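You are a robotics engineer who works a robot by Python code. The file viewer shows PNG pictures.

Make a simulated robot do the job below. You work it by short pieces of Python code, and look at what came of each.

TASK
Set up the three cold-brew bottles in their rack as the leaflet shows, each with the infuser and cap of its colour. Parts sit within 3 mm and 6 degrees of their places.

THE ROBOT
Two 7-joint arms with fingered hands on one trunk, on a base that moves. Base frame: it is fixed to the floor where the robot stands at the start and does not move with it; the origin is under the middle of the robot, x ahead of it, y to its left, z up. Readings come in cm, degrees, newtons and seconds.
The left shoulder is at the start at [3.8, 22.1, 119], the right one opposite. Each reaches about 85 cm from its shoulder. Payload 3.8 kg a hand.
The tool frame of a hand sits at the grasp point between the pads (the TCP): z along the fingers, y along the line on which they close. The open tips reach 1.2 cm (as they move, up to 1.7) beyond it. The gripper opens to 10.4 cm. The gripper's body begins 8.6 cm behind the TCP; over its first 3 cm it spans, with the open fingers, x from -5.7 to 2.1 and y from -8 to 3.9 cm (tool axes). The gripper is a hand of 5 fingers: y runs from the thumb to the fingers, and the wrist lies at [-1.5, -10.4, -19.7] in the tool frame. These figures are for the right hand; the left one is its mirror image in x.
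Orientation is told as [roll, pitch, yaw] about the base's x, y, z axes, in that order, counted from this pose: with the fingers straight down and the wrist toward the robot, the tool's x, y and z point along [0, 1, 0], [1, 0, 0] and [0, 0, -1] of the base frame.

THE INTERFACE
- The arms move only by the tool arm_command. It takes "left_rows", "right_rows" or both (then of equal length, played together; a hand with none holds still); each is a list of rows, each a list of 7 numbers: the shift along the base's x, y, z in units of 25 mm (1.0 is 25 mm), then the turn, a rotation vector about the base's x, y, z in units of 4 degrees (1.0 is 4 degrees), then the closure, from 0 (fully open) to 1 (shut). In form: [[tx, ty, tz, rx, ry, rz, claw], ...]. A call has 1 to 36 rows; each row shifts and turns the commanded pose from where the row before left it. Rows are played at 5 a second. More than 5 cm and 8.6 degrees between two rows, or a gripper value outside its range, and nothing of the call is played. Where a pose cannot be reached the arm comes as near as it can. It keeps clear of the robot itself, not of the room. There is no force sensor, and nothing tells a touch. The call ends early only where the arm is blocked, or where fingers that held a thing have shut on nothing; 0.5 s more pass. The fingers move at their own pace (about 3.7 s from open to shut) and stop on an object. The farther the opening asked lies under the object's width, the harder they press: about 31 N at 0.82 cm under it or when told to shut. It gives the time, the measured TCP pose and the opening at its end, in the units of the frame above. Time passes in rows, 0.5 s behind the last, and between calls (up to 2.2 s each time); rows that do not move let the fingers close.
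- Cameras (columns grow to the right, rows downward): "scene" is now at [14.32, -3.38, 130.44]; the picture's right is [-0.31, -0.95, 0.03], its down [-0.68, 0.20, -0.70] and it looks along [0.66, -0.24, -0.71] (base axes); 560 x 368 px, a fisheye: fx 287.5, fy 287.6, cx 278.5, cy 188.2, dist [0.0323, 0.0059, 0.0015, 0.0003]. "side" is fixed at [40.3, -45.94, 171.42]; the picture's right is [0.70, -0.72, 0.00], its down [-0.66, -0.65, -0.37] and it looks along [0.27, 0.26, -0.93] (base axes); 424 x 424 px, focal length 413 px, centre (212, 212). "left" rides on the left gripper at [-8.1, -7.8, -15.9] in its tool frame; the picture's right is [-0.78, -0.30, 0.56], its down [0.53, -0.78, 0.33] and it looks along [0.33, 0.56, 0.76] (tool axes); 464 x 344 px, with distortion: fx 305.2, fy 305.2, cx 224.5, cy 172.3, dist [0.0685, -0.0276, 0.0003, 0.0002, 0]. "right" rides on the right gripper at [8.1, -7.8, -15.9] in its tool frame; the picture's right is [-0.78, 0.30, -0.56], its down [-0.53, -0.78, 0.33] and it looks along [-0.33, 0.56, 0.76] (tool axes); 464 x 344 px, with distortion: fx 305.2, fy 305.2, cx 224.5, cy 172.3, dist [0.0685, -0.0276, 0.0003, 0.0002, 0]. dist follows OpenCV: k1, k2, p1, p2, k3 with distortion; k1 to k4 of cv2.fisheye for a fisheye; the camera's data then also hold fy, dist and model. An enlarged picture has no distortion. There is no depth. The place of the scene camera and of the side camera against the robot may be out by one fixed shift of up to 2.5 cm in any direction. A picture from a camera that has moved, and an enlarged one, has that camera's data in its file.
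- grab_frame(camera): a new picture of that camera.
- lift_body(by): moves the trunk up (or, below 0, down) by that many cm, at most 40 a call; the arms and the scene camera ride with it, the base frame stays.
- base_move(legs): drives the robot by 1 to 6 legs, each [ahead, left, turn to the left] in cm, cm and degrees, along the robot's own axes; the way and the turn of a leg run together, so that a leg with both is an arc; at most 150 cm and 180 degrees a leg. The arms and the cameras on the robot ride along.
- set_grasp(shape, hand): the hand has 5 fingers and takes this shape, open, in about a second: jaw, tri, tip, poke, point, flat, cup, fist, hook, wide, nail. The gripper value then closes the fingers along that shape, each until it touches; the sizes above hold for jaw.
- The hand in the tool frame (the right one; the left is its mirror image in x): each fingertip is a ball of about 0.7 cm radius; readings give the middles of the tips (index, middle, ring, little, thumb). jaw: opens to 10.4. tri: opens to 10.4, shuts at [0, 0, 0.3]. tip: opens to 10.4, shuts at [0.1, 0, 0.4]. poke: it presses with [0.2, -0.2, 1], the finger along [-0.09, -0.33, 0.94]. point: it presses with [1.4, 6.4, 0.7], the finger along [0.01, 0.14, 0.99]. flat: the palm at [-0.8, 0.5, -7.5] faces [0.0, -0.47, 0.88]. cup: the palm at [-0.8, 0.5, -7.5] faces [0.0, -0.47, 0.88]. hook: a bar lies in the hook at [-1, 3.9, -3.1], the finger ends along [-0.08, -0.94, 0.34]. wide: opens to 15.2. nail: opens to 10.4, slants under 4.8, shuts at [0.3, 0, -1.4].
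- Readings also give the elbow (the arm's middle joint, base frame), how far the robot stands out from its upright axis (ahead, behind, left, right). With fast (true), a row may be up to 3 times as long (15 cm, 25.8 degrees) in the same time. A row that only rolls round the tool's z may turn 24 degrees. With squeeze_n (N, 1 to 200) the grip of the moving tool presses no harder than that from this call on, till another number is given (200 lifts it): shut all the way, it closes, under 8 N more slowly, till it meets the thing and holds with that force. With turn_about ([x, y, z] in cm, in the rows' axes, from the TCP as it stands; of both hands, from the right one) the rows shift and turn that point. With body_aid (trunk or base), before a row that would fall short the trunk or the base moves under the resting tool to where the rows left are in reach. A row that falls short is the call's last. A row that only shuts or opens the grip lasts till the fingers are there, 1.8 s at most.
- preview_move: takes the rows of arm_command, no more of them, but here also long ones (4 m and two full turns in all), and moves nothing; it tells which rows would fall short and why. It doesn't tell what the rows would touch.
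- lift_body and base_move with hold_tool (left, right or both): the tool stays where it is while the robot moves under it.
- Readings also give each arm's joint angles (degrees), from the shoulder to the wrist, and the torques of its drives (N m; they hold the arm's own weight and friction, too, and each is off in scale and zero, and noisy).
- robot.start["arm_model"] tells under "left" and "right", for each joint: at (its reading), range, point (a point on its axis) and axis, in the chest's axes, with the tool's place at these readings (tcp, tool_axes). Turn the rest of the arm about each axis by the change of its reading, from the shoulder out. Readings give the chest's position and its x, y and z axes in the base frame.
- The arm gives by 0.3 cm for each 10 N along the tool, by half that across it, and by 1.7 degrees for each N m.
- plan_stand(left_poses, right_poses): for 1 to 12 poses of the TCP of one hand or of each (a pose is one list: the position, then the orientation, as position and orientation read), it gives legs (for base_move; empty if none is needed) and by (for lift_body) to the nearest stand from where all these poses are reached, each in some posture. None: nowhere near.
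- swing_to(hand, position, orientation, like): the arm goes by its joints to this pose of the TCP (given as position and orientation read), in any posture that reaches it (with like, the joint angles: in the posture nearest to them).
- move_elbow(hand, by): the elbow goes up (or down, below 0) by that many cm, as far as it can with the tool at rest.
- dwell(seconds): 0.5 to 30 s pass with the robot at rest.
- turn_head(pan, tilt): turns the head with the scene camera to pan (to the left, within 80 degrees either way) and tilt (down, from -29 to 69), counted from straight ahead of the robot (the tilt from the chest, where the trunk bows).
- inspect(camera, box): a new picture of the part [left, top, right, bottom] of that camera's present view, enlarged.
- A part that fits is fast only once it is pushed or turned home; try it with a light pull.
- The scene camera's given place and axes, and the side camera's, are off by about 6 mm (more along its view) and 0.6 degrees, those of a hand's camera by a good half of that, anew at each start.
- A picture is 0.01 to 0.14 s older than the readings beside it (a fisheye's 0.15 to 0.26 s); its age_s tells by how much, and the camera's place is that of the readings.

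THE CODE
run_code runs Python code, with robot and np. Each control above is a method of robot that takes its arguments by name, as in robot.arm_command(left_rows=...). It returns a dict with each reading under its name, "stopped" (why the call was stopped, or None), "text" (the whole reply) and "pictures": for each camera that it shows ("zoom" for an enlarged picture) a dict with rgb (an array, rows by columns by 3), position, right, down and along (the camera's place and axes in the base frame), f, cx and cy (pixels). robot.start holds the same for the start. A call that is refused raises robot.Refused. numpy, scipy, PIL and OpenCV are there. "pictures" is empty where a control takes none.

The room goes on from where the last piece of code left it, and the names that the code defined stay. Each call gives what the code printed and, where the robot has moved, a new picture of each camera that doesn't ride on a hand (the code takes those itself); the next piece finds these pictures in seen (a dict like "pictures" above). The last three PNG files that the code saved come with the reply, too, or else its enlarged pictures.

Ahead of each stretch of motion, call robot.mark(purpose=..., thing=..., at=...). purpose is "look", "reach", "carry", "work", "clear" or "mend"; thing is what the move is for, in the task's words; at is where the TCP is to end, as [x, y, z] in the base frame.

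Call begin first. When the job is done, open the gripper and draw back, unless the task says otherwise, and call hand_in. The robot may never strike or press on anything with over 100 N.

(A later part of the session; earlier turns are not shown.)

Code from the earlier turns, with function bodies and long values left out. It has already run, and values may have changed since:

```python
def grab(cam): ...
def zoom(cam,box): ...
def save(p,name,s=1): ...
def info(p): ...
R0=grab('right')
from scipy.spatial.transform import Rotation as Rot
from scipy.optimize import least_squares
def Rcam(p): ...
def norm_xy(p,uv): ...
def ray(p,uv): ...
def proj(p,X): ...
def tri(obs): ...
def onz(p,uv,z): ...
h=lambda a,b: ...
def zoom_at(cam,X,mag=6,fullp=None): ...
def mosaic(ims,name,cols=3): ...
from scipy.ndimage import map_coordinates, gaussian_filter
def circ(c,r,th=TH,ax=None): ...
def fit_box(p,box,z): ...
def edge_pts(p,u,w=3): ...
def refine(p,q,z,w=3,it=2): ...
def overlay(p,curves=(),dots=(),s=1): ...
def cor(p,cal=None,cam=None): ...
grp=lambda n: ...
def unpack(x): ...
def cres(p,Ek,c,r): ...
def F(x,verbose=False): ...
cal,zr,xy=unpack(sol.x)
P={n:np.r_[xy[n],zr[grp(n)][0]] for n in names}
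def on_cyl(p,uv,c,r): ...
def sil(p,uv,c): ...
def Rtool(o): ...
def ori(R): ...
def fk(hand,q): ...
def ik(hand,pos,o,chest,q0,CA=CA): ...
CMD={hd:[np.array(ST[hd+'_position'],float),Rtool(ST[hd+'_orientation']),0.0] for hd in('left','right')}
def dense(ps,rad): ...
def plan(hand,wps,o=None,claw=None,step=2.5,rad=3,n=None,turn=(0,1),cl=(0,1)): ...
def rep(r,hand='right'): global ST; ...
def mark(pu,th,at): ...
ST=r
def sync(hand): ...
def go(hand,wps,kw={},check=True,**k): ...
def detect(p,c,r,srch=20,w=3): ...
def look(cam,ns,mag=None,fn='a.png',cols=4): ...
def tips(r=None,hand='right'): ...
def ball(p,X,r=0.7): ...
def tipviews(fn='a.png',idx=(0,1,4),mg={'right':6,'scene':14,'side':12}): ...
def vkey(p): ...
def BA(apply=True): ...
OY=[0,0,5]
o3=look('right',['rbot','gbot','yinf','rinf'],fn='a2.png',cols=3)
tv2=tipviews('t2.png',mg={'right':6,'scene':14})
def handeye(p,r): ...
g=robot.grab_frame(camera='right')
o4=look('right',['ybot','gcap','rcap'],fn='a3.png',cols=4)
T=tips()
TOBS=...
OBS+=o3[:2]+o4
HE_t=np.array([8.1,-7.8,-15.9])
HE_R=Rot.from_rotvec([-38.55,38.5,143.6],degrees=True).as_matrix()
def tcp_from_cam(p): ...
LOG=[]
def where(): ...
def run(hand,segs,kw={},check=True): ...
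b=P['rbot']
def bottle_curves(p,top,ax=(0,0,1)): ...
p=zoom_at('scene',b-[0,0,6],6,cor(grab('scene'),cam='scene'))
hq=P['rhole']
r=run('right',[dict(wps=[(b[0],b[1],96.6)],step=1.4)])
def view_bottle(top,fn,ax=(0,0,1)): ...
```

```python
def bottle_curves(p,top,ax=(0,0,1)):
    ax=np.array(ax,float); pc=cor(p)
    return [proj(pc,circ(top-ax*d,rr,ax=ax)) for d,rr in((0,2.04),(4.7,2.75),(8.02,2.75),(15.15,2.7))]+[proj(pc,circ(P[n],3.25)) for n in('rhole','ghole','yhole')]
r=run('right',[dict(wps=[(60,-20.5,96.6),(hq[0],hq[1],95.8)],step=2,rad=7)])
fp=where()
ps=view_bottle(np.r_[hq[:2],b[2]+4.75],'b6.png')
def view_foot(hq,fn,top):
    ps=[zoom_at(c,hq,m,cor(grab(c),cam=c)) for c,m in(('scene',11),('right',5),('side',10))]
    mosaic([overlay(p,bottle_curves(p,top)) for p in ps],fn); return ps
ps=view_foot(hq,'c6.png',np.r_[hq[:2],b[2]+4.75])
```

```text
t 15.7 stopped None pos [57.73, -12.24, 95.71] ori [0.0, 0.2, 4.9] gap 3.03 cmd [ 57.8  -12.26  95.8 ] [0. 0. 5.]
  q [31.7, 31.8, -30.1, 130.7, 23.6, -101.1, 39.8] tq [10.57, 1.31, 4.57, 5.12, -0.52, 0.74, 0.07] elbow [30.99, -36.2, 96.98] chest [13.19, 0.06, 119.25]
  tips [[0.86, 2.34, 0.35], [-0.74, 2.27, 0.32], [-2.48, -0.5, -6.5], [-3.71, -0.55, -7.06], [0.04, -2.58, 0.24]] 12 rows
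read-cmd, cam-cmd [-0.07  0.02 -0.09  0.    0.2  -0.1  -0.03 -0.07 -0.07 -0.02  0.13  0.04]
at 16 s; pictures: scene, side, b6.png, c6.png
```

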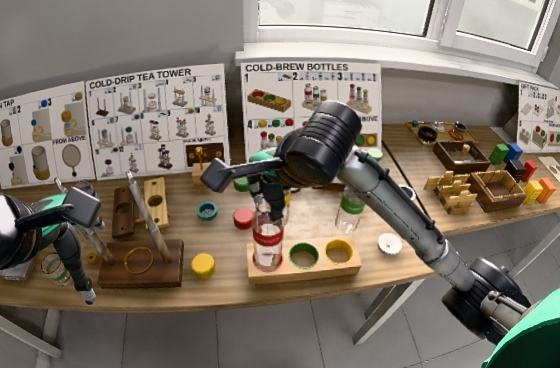

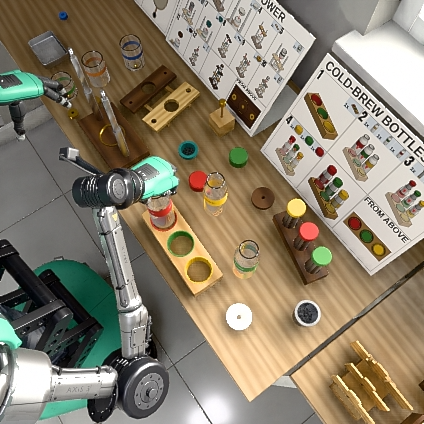

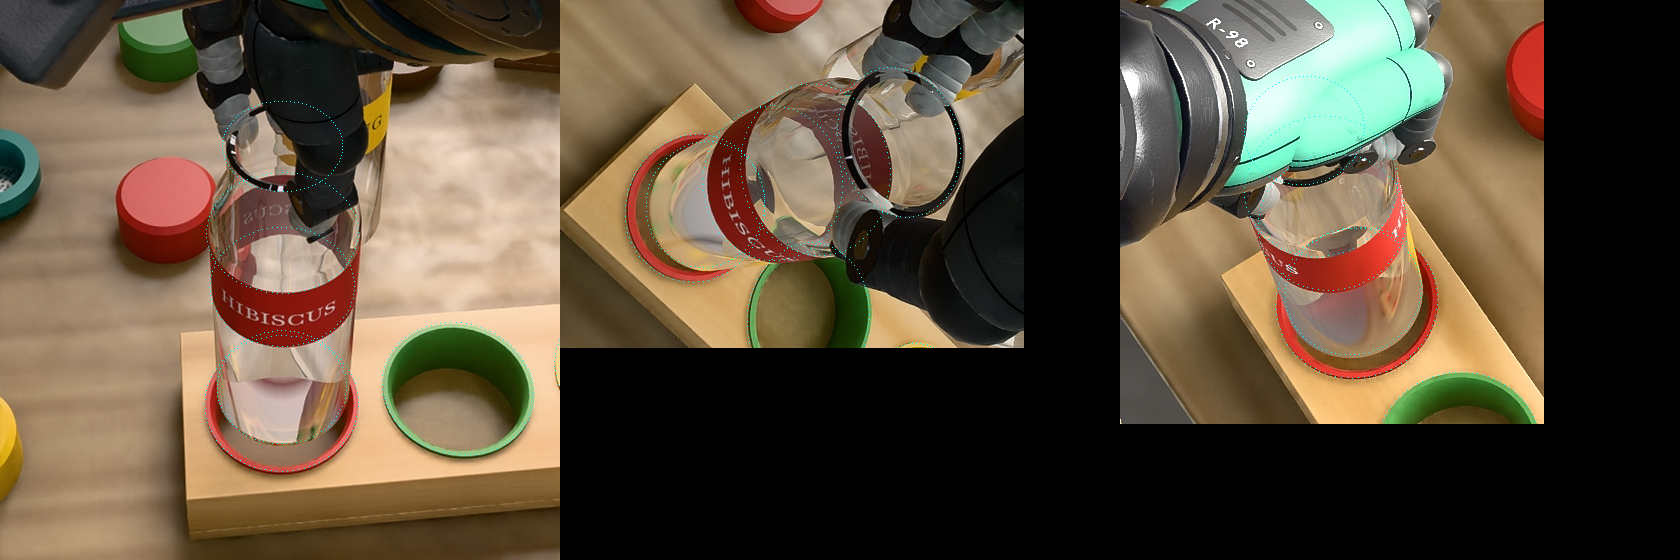

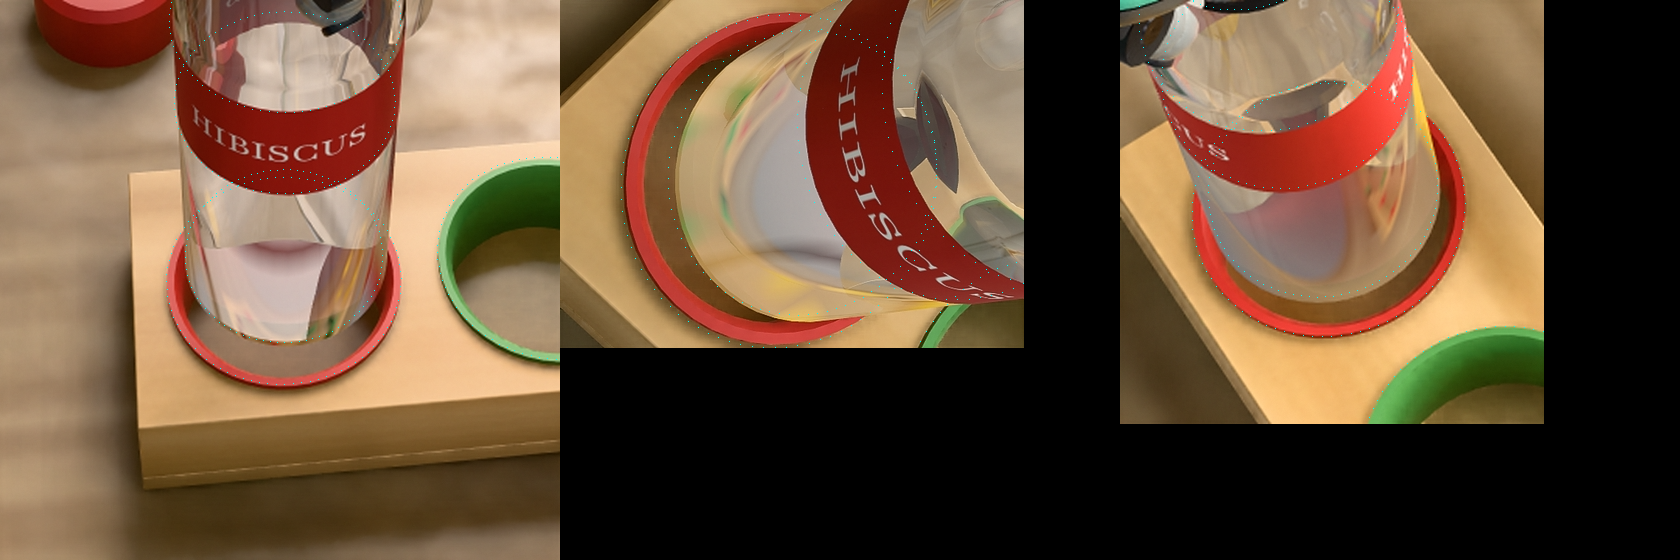

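```python
r=run('right',[dict(wps=[(hq[0],hq[1]+0.1,95.1),(hq[0],hq[1]+0.1,91.6)],step=0.8,rad=.5)])
fp=where()
ps=view_bottle(np.r_[hq[:2],b[2]+0.55],'b7.png')
ps=view_foot(hq,'c7.png',np.r_[hq[:2],b[2]+0.55])
```

```text
t 17.7 stopped None pos [57.92, -12.14, 91.79] ori [0.2, -0.1, 4.9] gap 3.03 cmd [ 57.8  -12.16  91.6 ] [0. 0. 5.]
  q [26.7, 33.1, -32.1, 128.9, 19.7, -94.2, 40.3] tq [8.01, 2.19, 2.96, 3.82, -0.21, 0.25, 0.01] elbow [28.73, -36.78, 96.31] chest [13.04, 0.08, 119.36]
  tips [[0.91, 2.14, 0.38], [-0.75, 2.24, 0.4], [-2.47, -0.41, -6.57], [-3.71, -0.55, -7.06], [-0.15, -2.54, 0.27]] 8 rows
read-cmd, cam-cmd [ 0.12  0.02  0.19  0.2  -0.1  -0.1  -0.08 -0.09  0.11  0.01 -0.09 -0.19]
at 18 s; pictures: scene, side, b7.png, c7.png
```

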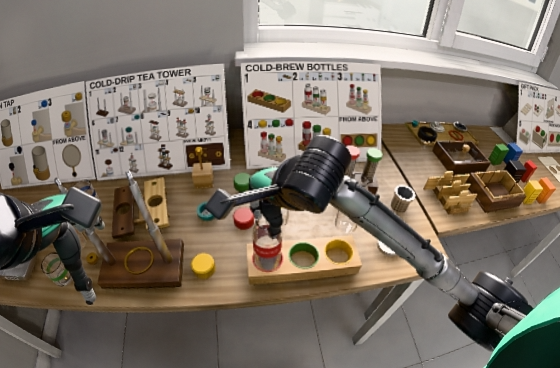

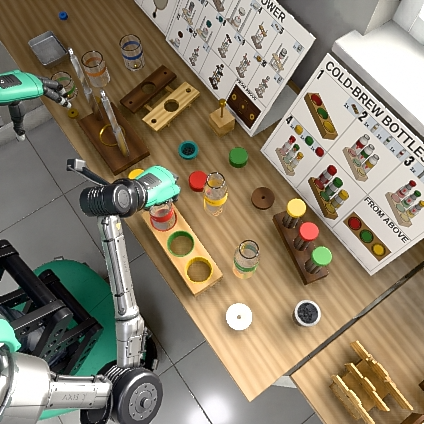

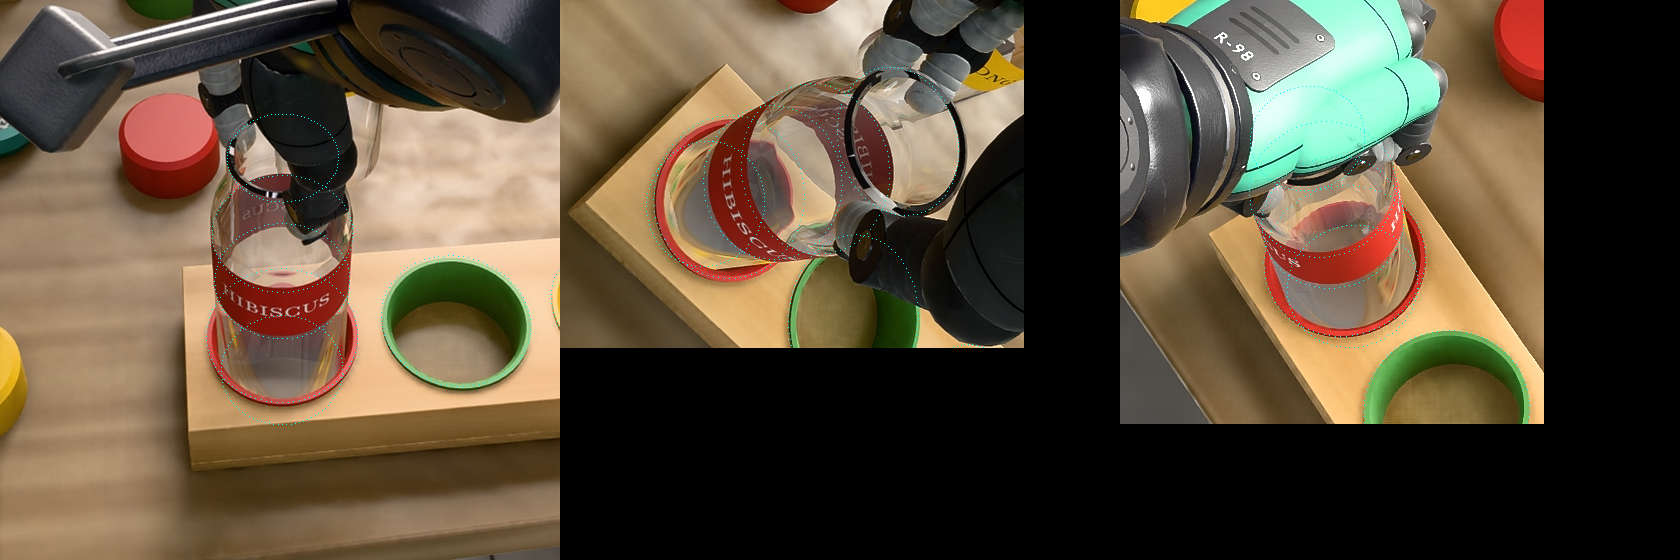

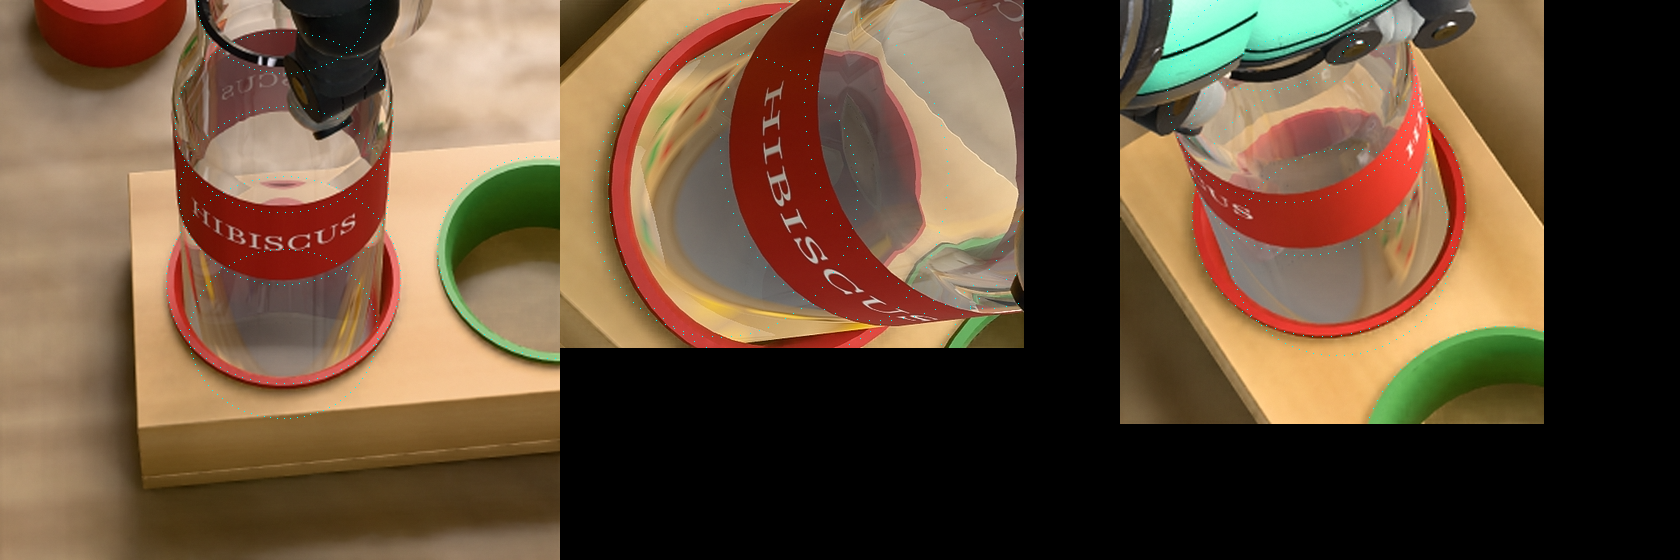

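```python
mark('clear','red bottle',(hq[0],hq[1],91.6))
r=run('right',[(0.4,1)])
b=P['gbot']
mark('reach','green bottle',(b[0],b[1],91.15))
r=run('right',[dict(wps=[(hq[0],hq[1]+.1,96.5),(b[0],b[1],96.5),(b[0],b[1],94)],step=2.6,rad=2.2)])
fp=where()
P['Rbtp']=np.r_[P['rhole'][:2],P['rbot'][2]+0.7]; zr['btp']=np.array([P['Rbtp'][2],2.04])
o5=look('right',['gbot','yinf'],fn='a8.png',cols=3)
o6=look('scene',['Rbtp','ghole','yhole','ybot'],fn='b8.png',cols=3)
o7=look('side',['Rbtp','ybot'],fn='c8.png',cols=3)
```

```text
t 19.3 stopped None pos [57.88, -12.11, 91.53] ori [0.1, 0.1, 4.9] gap 6.09 cmd [ 57.8  -12.16  91.6 ] [0. 0. 5.]
  q [26.5, 33.2, -32.2, 128.8, 19.6, -94.0, 40.3] tq [9.8, 1.61, 4.02, 5.15, -0.47, 0.59, 0.04] elbow [28.56, -36.74, 96.06] chest [13.09, 0.08, 119.35]
  tips [[0.91, 3.79, 0.45], [-0.79, 3.8, 0.38], [-2.47, -0.72, -5.52], [-3.52, -0.96, -6.26], [-0.05, -3.98, 0.33]] 1 rows
t 22.8 stopped None pos [63.03, -33.86, 93.92] ori [0.1, 0.1, 4.9] gap 6.09 cmd [ 63.15 -33.82  94.  ] [0. 0. 5.]
  q [15.7, 48.4, 1.4, 114.4, 46.3, -80.6, 13.0] tq [8.88, 8.13, 5.62, 4.88, -0.23, 0.78, 0.03] elbow [23.57, -44.11, 100.63] chest [13.11, 0.05, 119.41]
  tips [[0.91, 3.79, 0.45], [-0.79, 3.8, 0.38], [-2.47, -0.72, -5.52], [-3.65, -0.93, -6.27], [-0.05, -3.98, 0.33]] 16 rows
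read-cmd, cam-cmd [-0.12 -0.04 -0.08  0.1   0.1  -0.1  -0.23 -0.17 -0.25  0.04  0.06 -0.04]
right gbot seen [ 63.18 -33.92   2.05] diff [ 0.03 -0.1   0.01] 86
right yinf seen [ 78.66 -34.51   1.91] diff [ 0.04 -0.12  0.  ] 69
scene Rbtp seen [ 57.91 -12.22   2.05] diff [0.11 0.04 0.01] 73
scene ghole seen [ 56.25 -19.66   3.24] diff [-0.05  0.03 -0.01] 88
scene yhole seen [ 54.74 -27.1    3.24] diff [-0.05  0.02 -0.01] 89
scene ybot seen [ 69.57 -18.02   2.02] diff [-0.08  0.04 -0.03] 76
side Rbtp seen [ 57.84 -12.12   2.05] diff [0.04 0.14 0.01] 90
side ybot seen [ 69.65 -18.06   2.05] diff [0. 0. 0.] 87
at 23 s; pictures: scene, side, a8.png, b8.png, c8.png
```

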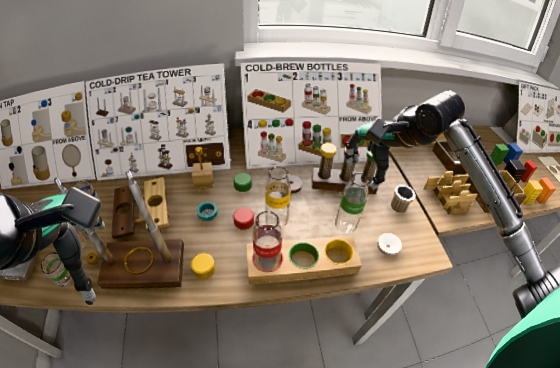

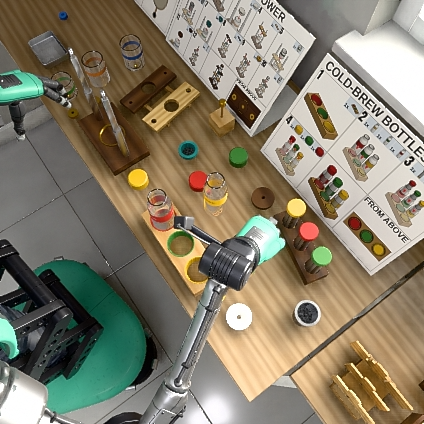

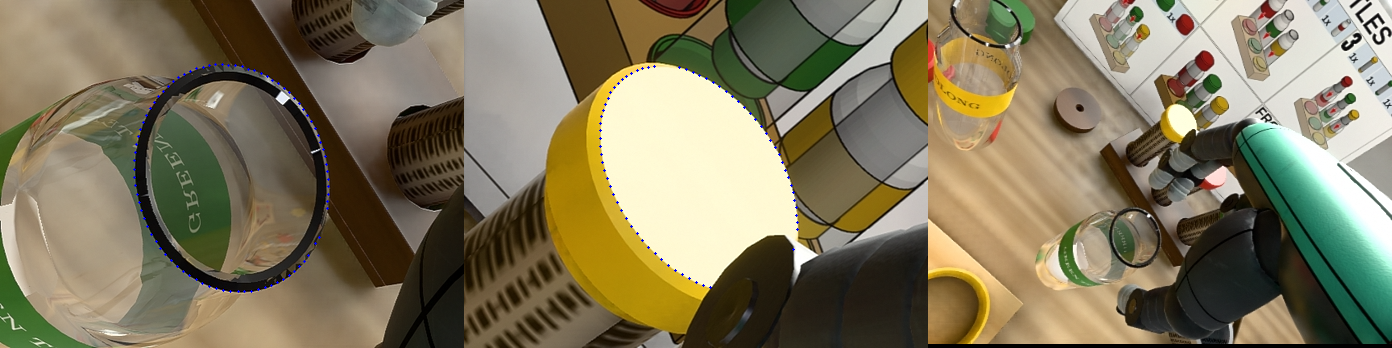

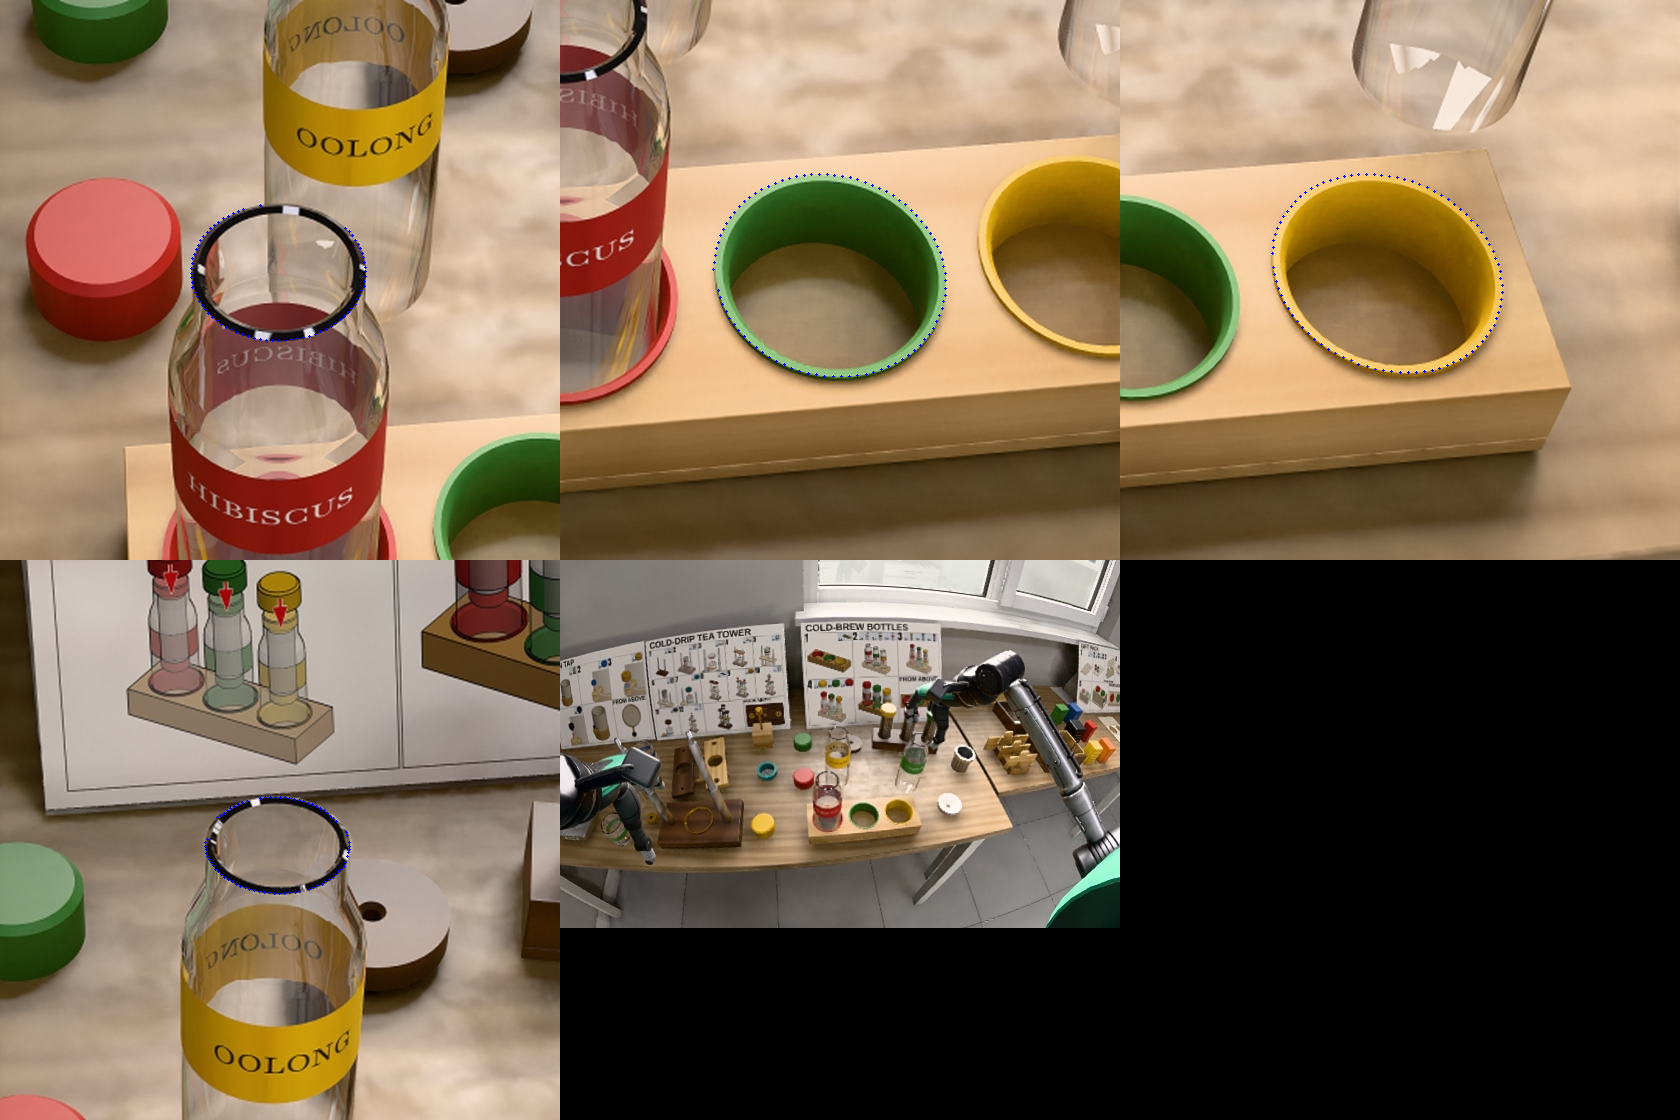

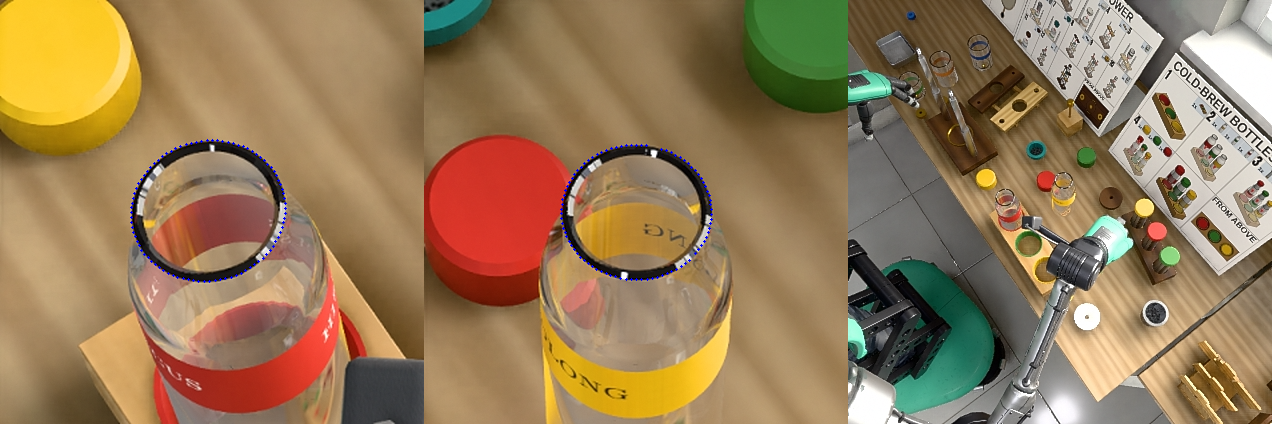

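```python
OBS+=o5+o6+o7
b=P['gbot']; hq=P['ghole']
r=run('right',[dict(wps=[(b[0]+.08,b[1],91.15)],claw=0.48,step=1.2),(1,2)])
assert 2.7<r['right_finger_gap']<3.6
o=look('right',['gbot'],fn='a9.png',cols=2)
mark('carry','green bottle',(hq[0],hq[1],91.9))
r=run('right',[dict(wps=[(b[0]+.08,b[1],97.2),(hq[0],hq[1],96.8),(hq[0],hq[1],95.9)],step=2,rad=[1.8,.8])])
fp=where()
ps=view_bottle(np.r_[hq[:2],b[2]+4.75],'b9.png')
ps=view_foot(hq,'c9.png',np.r_[hq[:2],b[2]+4.75])
```

```text
t 25.9 stopped None pos [63.21, -33.73, 91.16] ori [0.1, 0.1, 4.9] gap 3.11 cmd [ 63.23 -33.82  91.15] [0. 0. 5.]
  q [13.3, 47.2, 0.3, 113.1, 44.1, -77.0, 12.4] tq [9.6, 8.06, 5.33, 4.75, -0.19, 0.66, 0.03] elbow [22.74, -43.58, 99.77] chest [13.1, 0.05, 119.41]
  tips [[0.94, 2.22, 0.48], [-0.94, 2.4, 0.32], [-2.54, -0.77, -6.18], [-3.65, -0.73, -6.77], [0.02, -2.39, 0.35]] 6 rows
right gbot seen [ 63.2  -33.95   2.02] diff [ 0.05 -0.14 -0.02] 63
t 29.5 stopped None pos [56.25, -19.6, 95.75] ori [0.1, 0.1, 4.9] gap 2.92 cmd [ 56.3  -19.69  95.9 ] [0. 0. 5.]
  q [20.2, 43.0, -14.9, 135.7, 33.4, -94.8, 35.0] tq [8.68, 5.01, 4.95, 4.45, -0.5, 0.85, 0.02] elbow [25.19, -41.32, 98.48] chest [13.12, 0.04, 119.41]
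  tips [[0.87, 2.27, 0.41], [-1.02, 2.36, 0.47], [-2.51, -0.56, -6.63], [-3.74, -0.56, -7.07], [-0.1, -2.41, 0.37]] 16 rows
read-cmd, cam-cmd [-0.05  0.09 -0.15  0.1   0.1  -0.1   0.04 -0.08 -0.25  0.02  0.09 -0.02]
at 30 s; pictures: scene, side, a9.png, b9.png, c9.png
```

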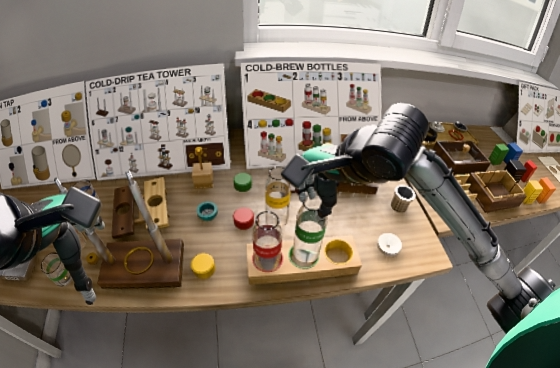

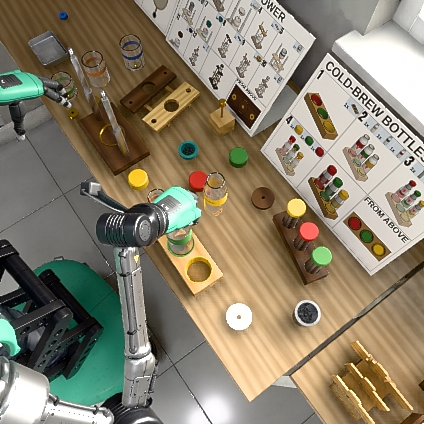

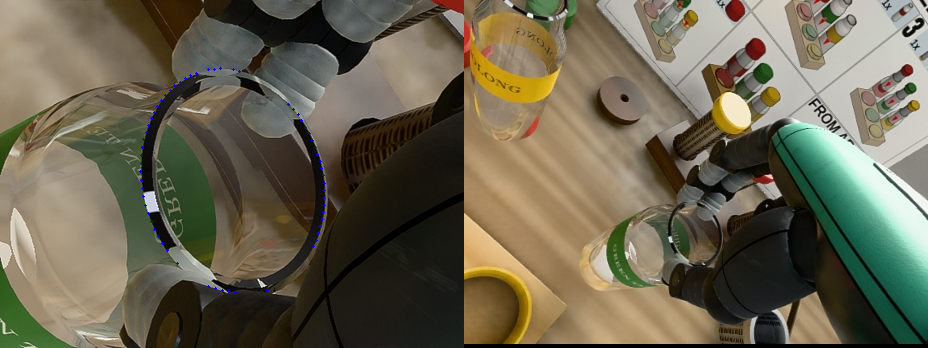

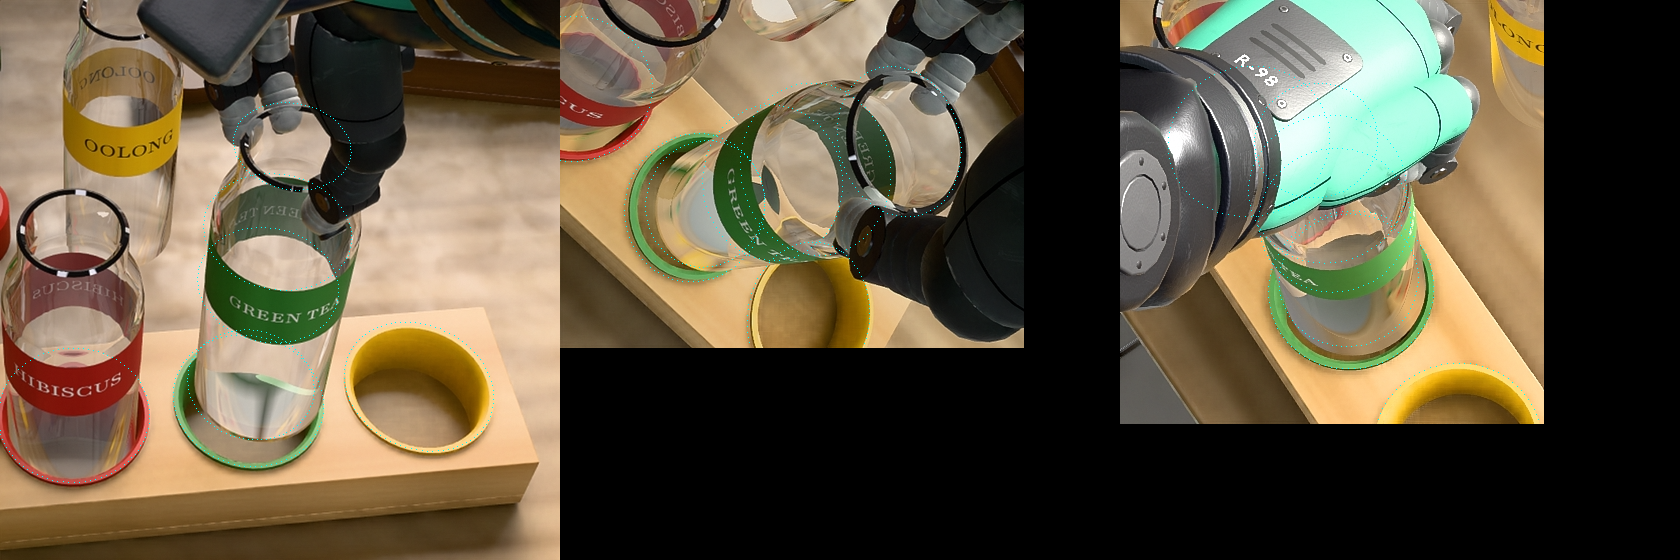

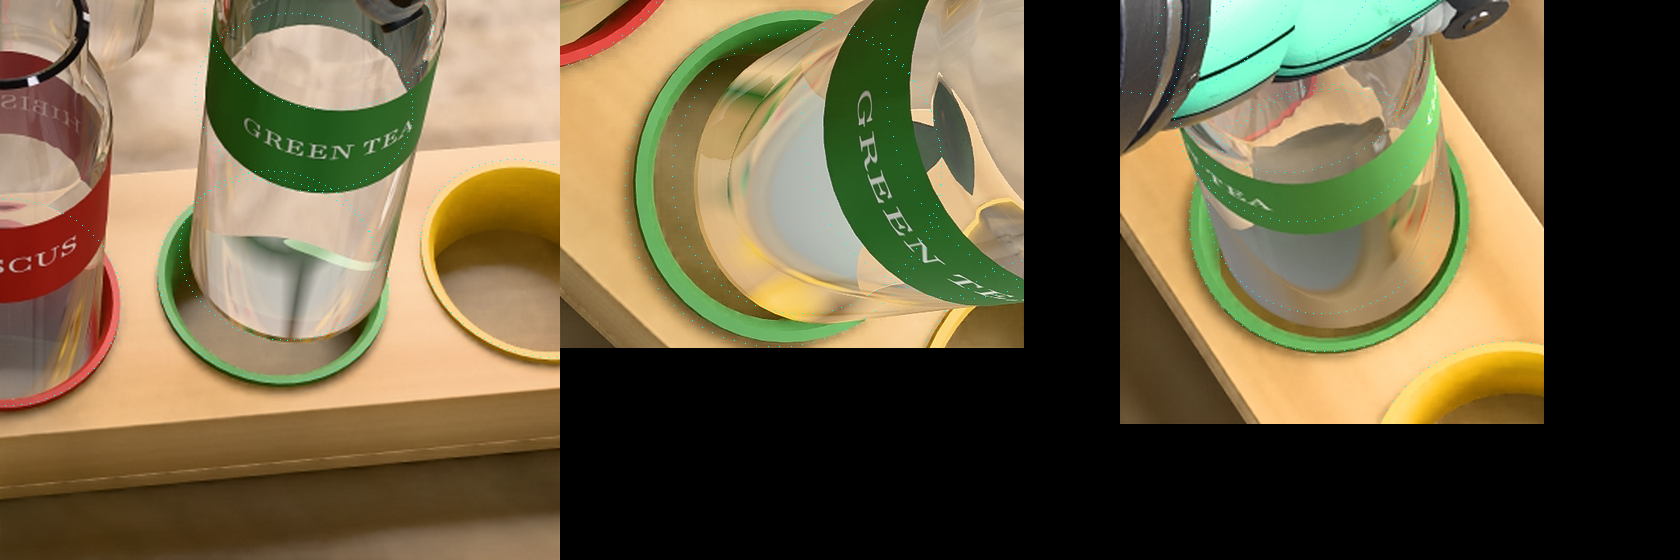

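```python
def edges_open(p,u,n,w):
    if '_im' not in p: p['_im']=gaussian_filter(np.asarray(p['rgb']).astype(float),(0.8,0.8,0))
    im=p['_im'];H,W=im.shape[:2]; s=np.arange(-w-0.5,w+0.51,0.25)
    Q=u[:,None,:]+s[None,:,None]*n[:,None,:]
    v=np.stack([map_coordinates(im[...,c],[Q[...,1]-.5,Q[...,0]-.5],order=1,mode='nearest') for c in range(3)],-1)
    g=np.linalg.norm(v[:,4:]-v[:,:-4],axis=2); k=g.argmax(1); i=np.arange(len(u))
    ok=(k>0)&(k<g.shape[1]-1)&(g[i,k]>5)&(u[:,0]>2)&(u[:,1]>2)&(u[:,0]<W-2)&(u[:,1]<H-2)
    return Q[i,k+2],ok
def axis_of(x): a=np.array([np.tan(np.radians(x[3])),np.tan(np.radians(x[4])),1]); return a/np.linalg.norm(a)
def model_pts(pc,x,el):
    ax=axis_of(x); top=x[:3]; v=pc['position']-top; az=np.arctan2(v[1],v[0])
    if el[0]=='c':
        _,d,r,a0,a1=el; th=az+np.radians(np.linspace(a0,a1,30)); return proj(pc,circ(top-ax*d,r,th,ax)),proj(pc,circ(top-ax*d,r,th+.01,ax))
    _,d0,d1,r,sg=el; vp=v-ax*(v@ax); L=np.linalg.norm(vp); e1=vp/L; e2=np.cross(ax,e1); ca=r/L
    X=top+r*(ca*e1+sg*np.sqrt(1-ca*ca)*e2)-np.outer(np.linspace(d0,d1,20),ax); return proj(pc,X),proj(pc,X-ax*.05)
def fit_obj(ps,x0,model,ws=(.45,.3,.15,.08),prior=(1,1,.5,3,3),fn=None):
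    x=np.array(x0,float); pcs=[cor(p) for p in ps]
    for w in ws:
        D=[]
        for p,pc in zip(ps,pcs):
            sc=p['f']/((x[:3]-pc['position'])@pc['along'])
            for el in model:
                u,u2=model_pts(pc,x,el); t=u2-u; t/=np.linalg.norm(t,axis=1)[:,None]; n=np.c_[t[:,1],-t[:,0]]
                Ek,ok=edges_open(p,u,n,max(2,w*sc)); D.append((pc,el,Ek,n,ok,sc))
        def F(y): return np.concatenate([((model_pts(pc,y,el)[0]-Ek)*n).sum(1)[ok]/sc/(w/4) for pc,el,Ek,n,ok,sc in D]+[(y-x0)/prior])
        s=least_squares(F,x,loss='cauchy'); x=s.x
    if fn: mosaic([overlay(p,[model_pts(pc,x,el)[0] for el in model],dots=np.concatenate([d[2][d[4]] for d in D if d[0] is pc])) for p,pc in zip(ps,pcs)],fn)
    return x,int((np.abs(s.fun)<2).sum())
MB=[('c',0,2.04,-90,90),('c',4.7,2.75,-85,85),('c',8.02,2.75,-80,80),('l',4.9,7.9,2.75,1),('l',4.9,7.9,2.75,-1)]
def shots(X,mags): return [zoom_at(c,X,m,cor(grab(c),cam=c)) for c,m in mags.items()]
def meas_bottle(top,fn,mags={'scene':7,'right':2.4,'side':8}):
    ps=shots(top-[0,0,5],mags); x,n=fit_obj(ps,np.r_[top,0,0],MB,fn=fn); foot=x[:3]-15.4*axis_of(x)
    print('bottle top',x[:3],'tilt',x[3:],'foot',foot,'top-exp',x[:3]-top,'foot-exp',foot[:2]-top[:2],n); return x,foot
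x,foot=meas_bottle(np.r_[hq[:2],b[2]+4.75],'m1.png')
```

```text
bottle top [ 56.62 -20.09  96.13] tilt [ 2.76 -0.96] foot [ 55.88 -19.83  80.75] top-exp [ 0.33 -0.4  -0.25] foot-exp [-0.42 -0.14] 207
at 30 s; pictures: m1.png
```

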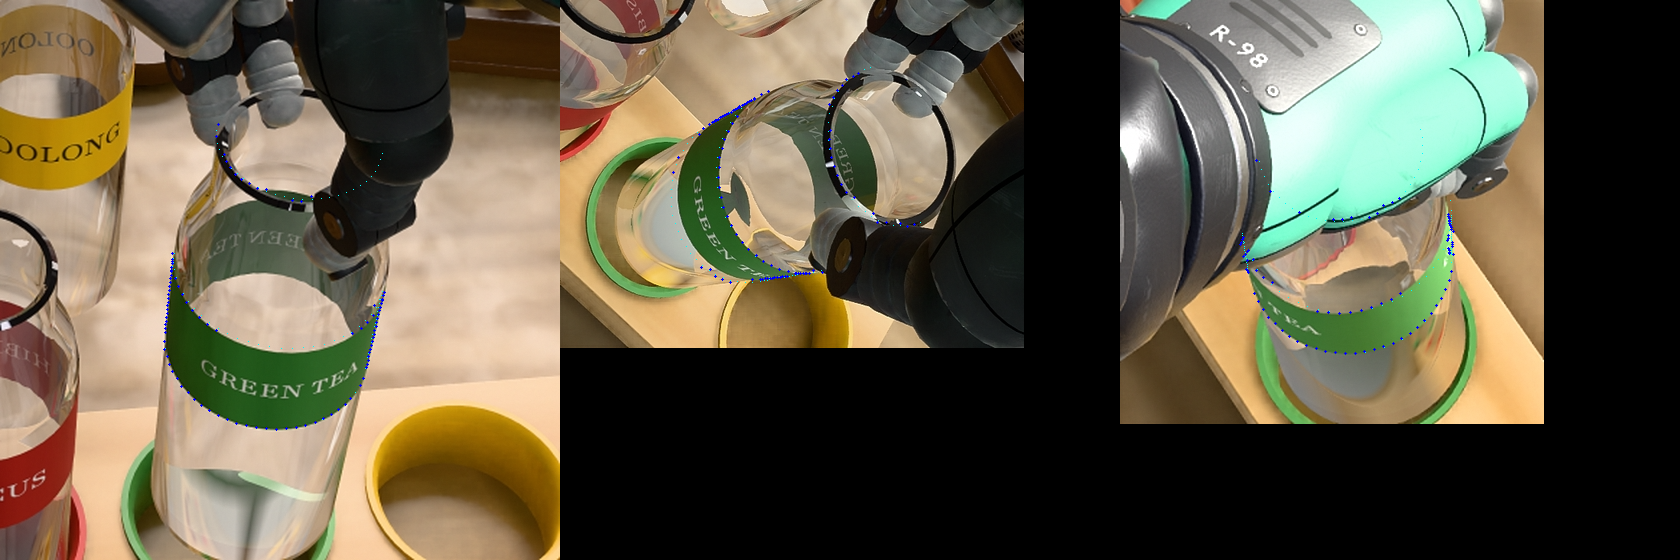

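```python
MB=[('c',0,2.04,-90,90),('c',4.7,2.75,-85,85),('c',8.02,2.75,-75,75),('l',4.9,7.9,2.75,1),('l',4.9,7.9,2.75,-1),('l',8.3,14.5,2.72,1),('l',8.3,14.5,2.72,-1),('c',15.15,2.7,-70,70)]
rng=np.random.default_rng(0)
def multi(ps,x0,model,fn,N=25,sig=(.15,.15,.12,.7,.7),ws=(.2,.12,.08,.06)):
    res=[fit_obj(ps,x0+(rng.normal(size=5)*sig if i else 0),model,ws=ws) for i in range(N)]
    res.sort(key=lambda a:-a[1])
    for x,n in res[:3]: print('   ',x,n)
    return fit_obj(ps,res[0][0],model,ws=(.06,),fn=fn)
def meas_bottle(top,fn,mags={'scene':6,'right':2.3,'side':7},d0=np.zeros(5)):
    ps=shots(top-[0,0,6.5],mags); x,n=multi(ps,np.r_[top,0,0]+d0,MB,fn); foot=x[:3]-15.4*axis_of(x)
    print('bottle top',x[:3],'tilt',x[3:],'foot',foot,'top-exp',x[:3]-top,'foot-exp',foot[:2]-top[:2],n); return x,foot
x,foot=meas_bottle(np.r_[hq[:2],b[2]+4.75],'m2.png',d0=np.array([-.05,-.2,-.1,0,.6]))
```

```text
[ 56.28 -19.9   96.24   0.11   0.61] 331
    [ 56.29 -19.9   96.24   0.12   0.59] 330
    [ 56.28 -19.9   96.24   0.12   0.6 ] 329
bottle top [ 56.29 -19.9   96.24] tilt [0.13 0.61] foot [ 56.25 -20.06  80.84] top-exp [-0.01 -0.21 -0.14] foot-exp [-0.05 -0.37] 319
at 30 s; pictures: m2.png
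```

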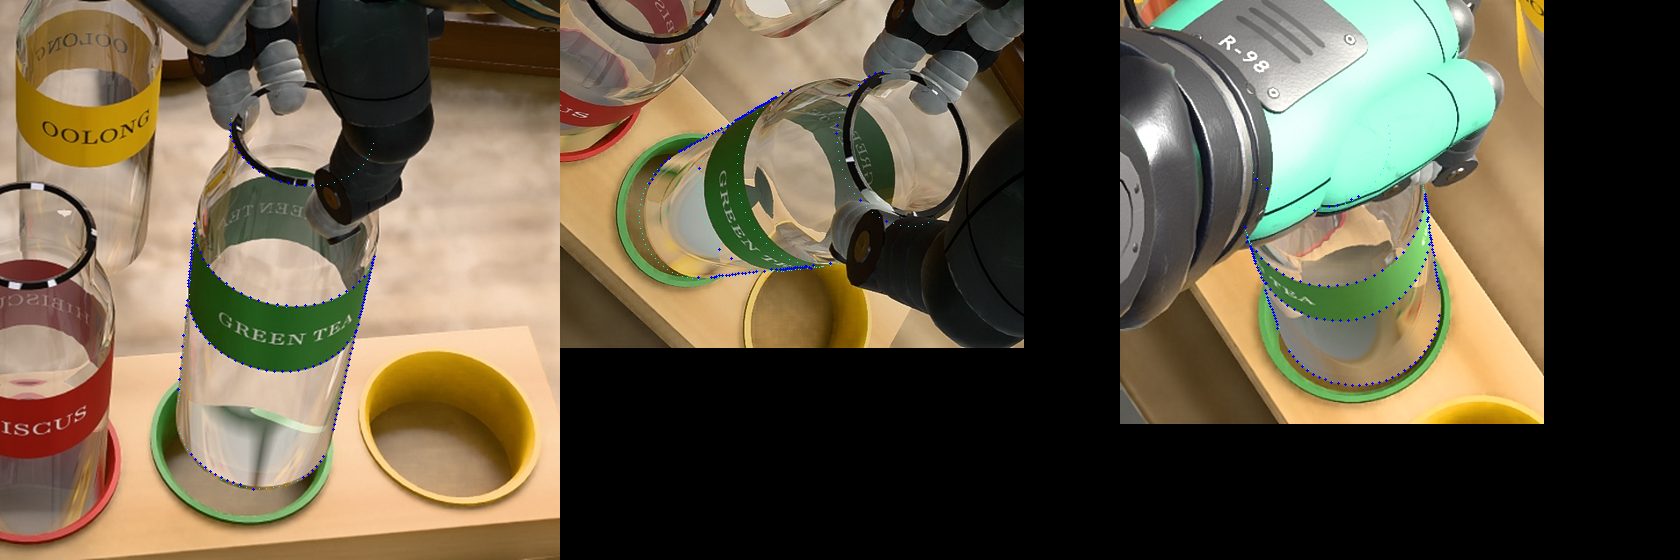

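```python
r=run('right',[dict(wps=[(hq[0]+.03,hq[1]+0.18,95.6)],o=[0.55,0,5],n=2),dict(wps=[(hq[0]+.03,hq[1]+0.18,91.95)],step=0.8)])
fp=where()
x,foot=meas_bottle(np.r_[hq[:2],92.42],'m3.png')
```

```text
t 31.8 stopped None pos [56.47, -19.38, 92.04] ori [0.5, 0.0, 5.0] gap 2.92 cmd [ 56.33 -19.51  91.95] [0.55 0.   5.  ]
  q [14.6, 43.2, -16.3, 134.2, 29.3, -88.1, 35.0] tq [7.93, 4.72, 4.18, 4.46, -0.46, 0.68, 0.03] elbow [23.57, -41.65, 97.78] chest [13.1, 0.04, 119.41]
  tips [[0.87, 2.27, 0.41], [-1.02, 2.36, 0.47], [-2.51, -0.56, -6.63], [-3.74, -0.56, -7.07], [-0.1, -2.41, 0.37]] 9 rows
read-cmd, cam-cmd [ 0.14  0.13  0.09 -0.05 -0.    0.    0.04  0.11  0.1  -0.11 -0.15 -0.02]
    [ 56.34 -19.66  92.53  -0.1    0.27] 278
    [ 56.31 -19.69  92.52  -0.6   -0.11] 263
    [ 56.31 -19.69  92.52  -0.59  -0.09] 257
bottle top [ 56.35 -19.66  92.53] tilt [-0.1  0.3] foot [ 56.37 -19.74  77.13] top-exp [0.05 0.03 0.11] foot-exp [ 0.07 -0.05] 271
at 32 s; pictures: scene, side, m3.png
```

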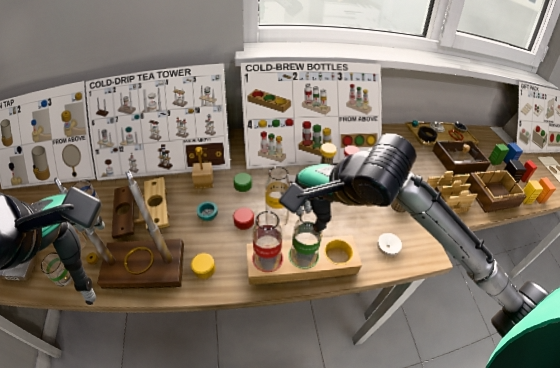

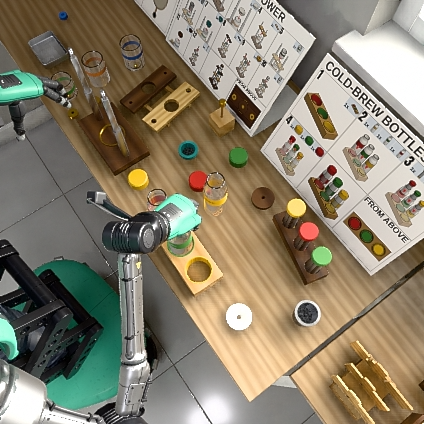

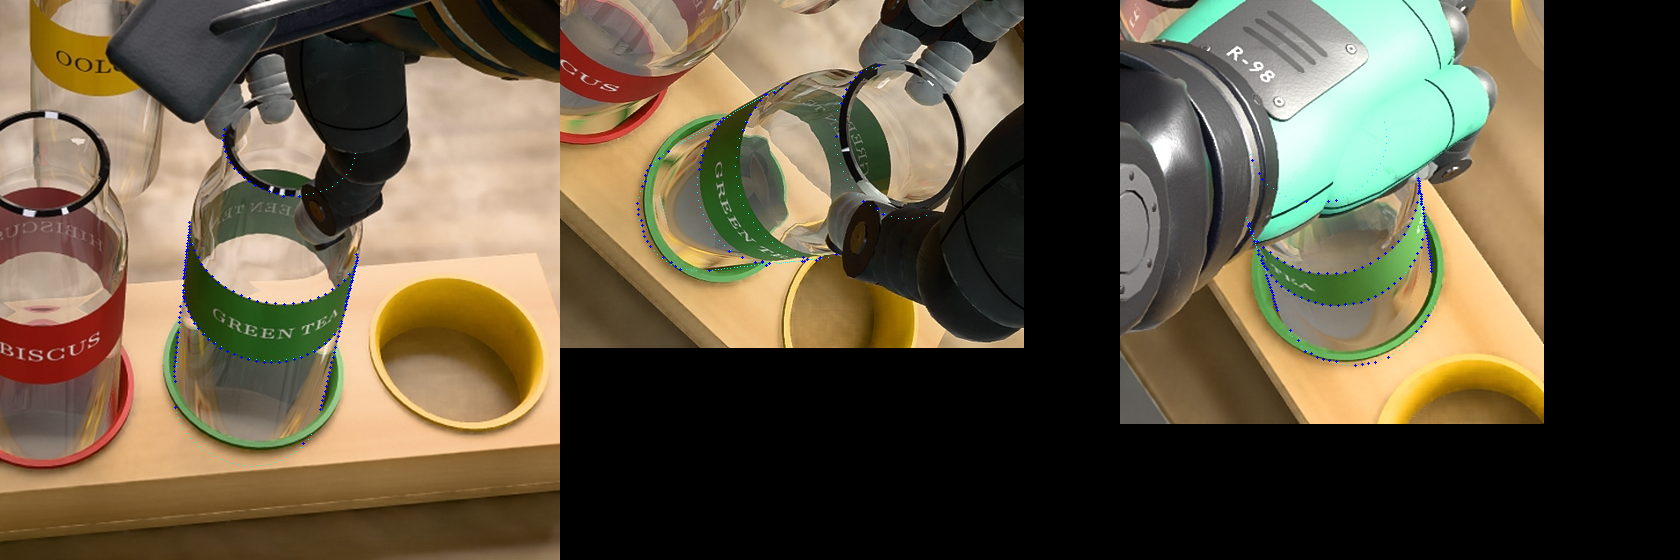

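```python
c0=CMD['right'][0].copy()
mark('clear','green bottle',c0)
r=run('right',[(0.4,1)])
b=P['ybot']; hq=P['yhole']
mark('reach','yellow bottle',(b[0],b[1],91.15))
r=run('right',[dict(wps=[(c0[0],c0[1],96.5),(b[0],b[1],96.5),(b[0],b[1],94)],o=OY,step=2.4,rad=2.2)])
fp=where()
P['Gbtp']=np.r_[P['ghole'][:2],92.42]; P['Rbtp'][2]=92.42; zr['btp'][0]=92.42
o5=look('right',['ybot','gcap'],fn='a10.png',cols=3)
o6=look('scene',['Rbtp','Gbtp','yhole','ginf'],fn='b10.png',cols=3)
o7=look('side',['Rbtp','Gbtp'],fn='c10.png',cols=3)
```

```text
t 33.5 stopped None pos [56.27, -19.45, 91.94] ori [0.5, 0.1, 5.0] gap 6.37 cmd [ 56.33 -19.51  91.95] [0.55 0.   5.  ]
  q [14.6, 43.2, -16.4, 134.1, 29.2, -88.1, 34.9] tq [8.0, 4.49, 4.25, 4.8, -0.43, 0.65, 0.03] elbow [23.57, -41.65, 97.78] chest [13.1, 0.04, 119.41]
  tips [[0.92, 3.85, 0.37], [-0.93, 3.88, 0.45], [-2.45, -0.74, -5.71], [-3.73, -0.8, -6.23], [-0.03, -3.96, 0.32]] 1 rows
t 36.1 stopped None pos [69.66, -17.86, 93.89] ori [0.0, 0.2, 5.0] gap 6.37 cmd [ 69.65 -18.07  94.  ] [0. 0. 5.]
  q [40.5, 30.6, -26.9, 104.8, 28.6, -86.8, 26.4] tq [12.97, 2.01, 4.44, 5.21, -0.34, 0.77, 0.04] elbow [34.21, -35.87, 99.28] chest [13.11, 0.05, 119.41]
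  tips [[0.92, 3.85, 0.37], [-0.93, 3.88, 0.45], [-2.48, -0.74, -5.48], [-3.73, -0.8, -6.23], [-0.03, -3.96, 0.32]] 11 rows
read-cmd, cam-cmd [ 0.01  0.21 -0.11  0.    0.2   0.    0.01  0.21 -0.12  0.03  0.11 -0.03]
right ybot seen [ 69.81 -18.05   2.06] diff [0.16 0.01 0.02] 78
right gcap seen [ 83.99 -12.87   2.21] diff [0.2  0.01 0.01] 90
scene Rbtp seen [ 57.85 -12.2    2.05] diff [0.05 0.06 0.01] 70
scene Gbtp seen [ 56.39 -19.67   2.05] diff [0.1  0.02 0.01] 77
scene yhole seen [ 54.68 -26.95   3.19] diff [-0.11  0.17 -0.06] 49
scene ginf seen [ 74.56 -46.69   1.93] diff [ 0.77 -1.32  0.02] 37
side Rbtp seen [ 57.82 -12.16   2.05] diff [0.02 0.1  0.01] 90
side Gbtp seen [ 55.92 -19.51   2.  ] diff [-0.37  0.18 -0.04] 39
at 36 s; pictures: scene, side, a10.png, b10.png, c10.png
```

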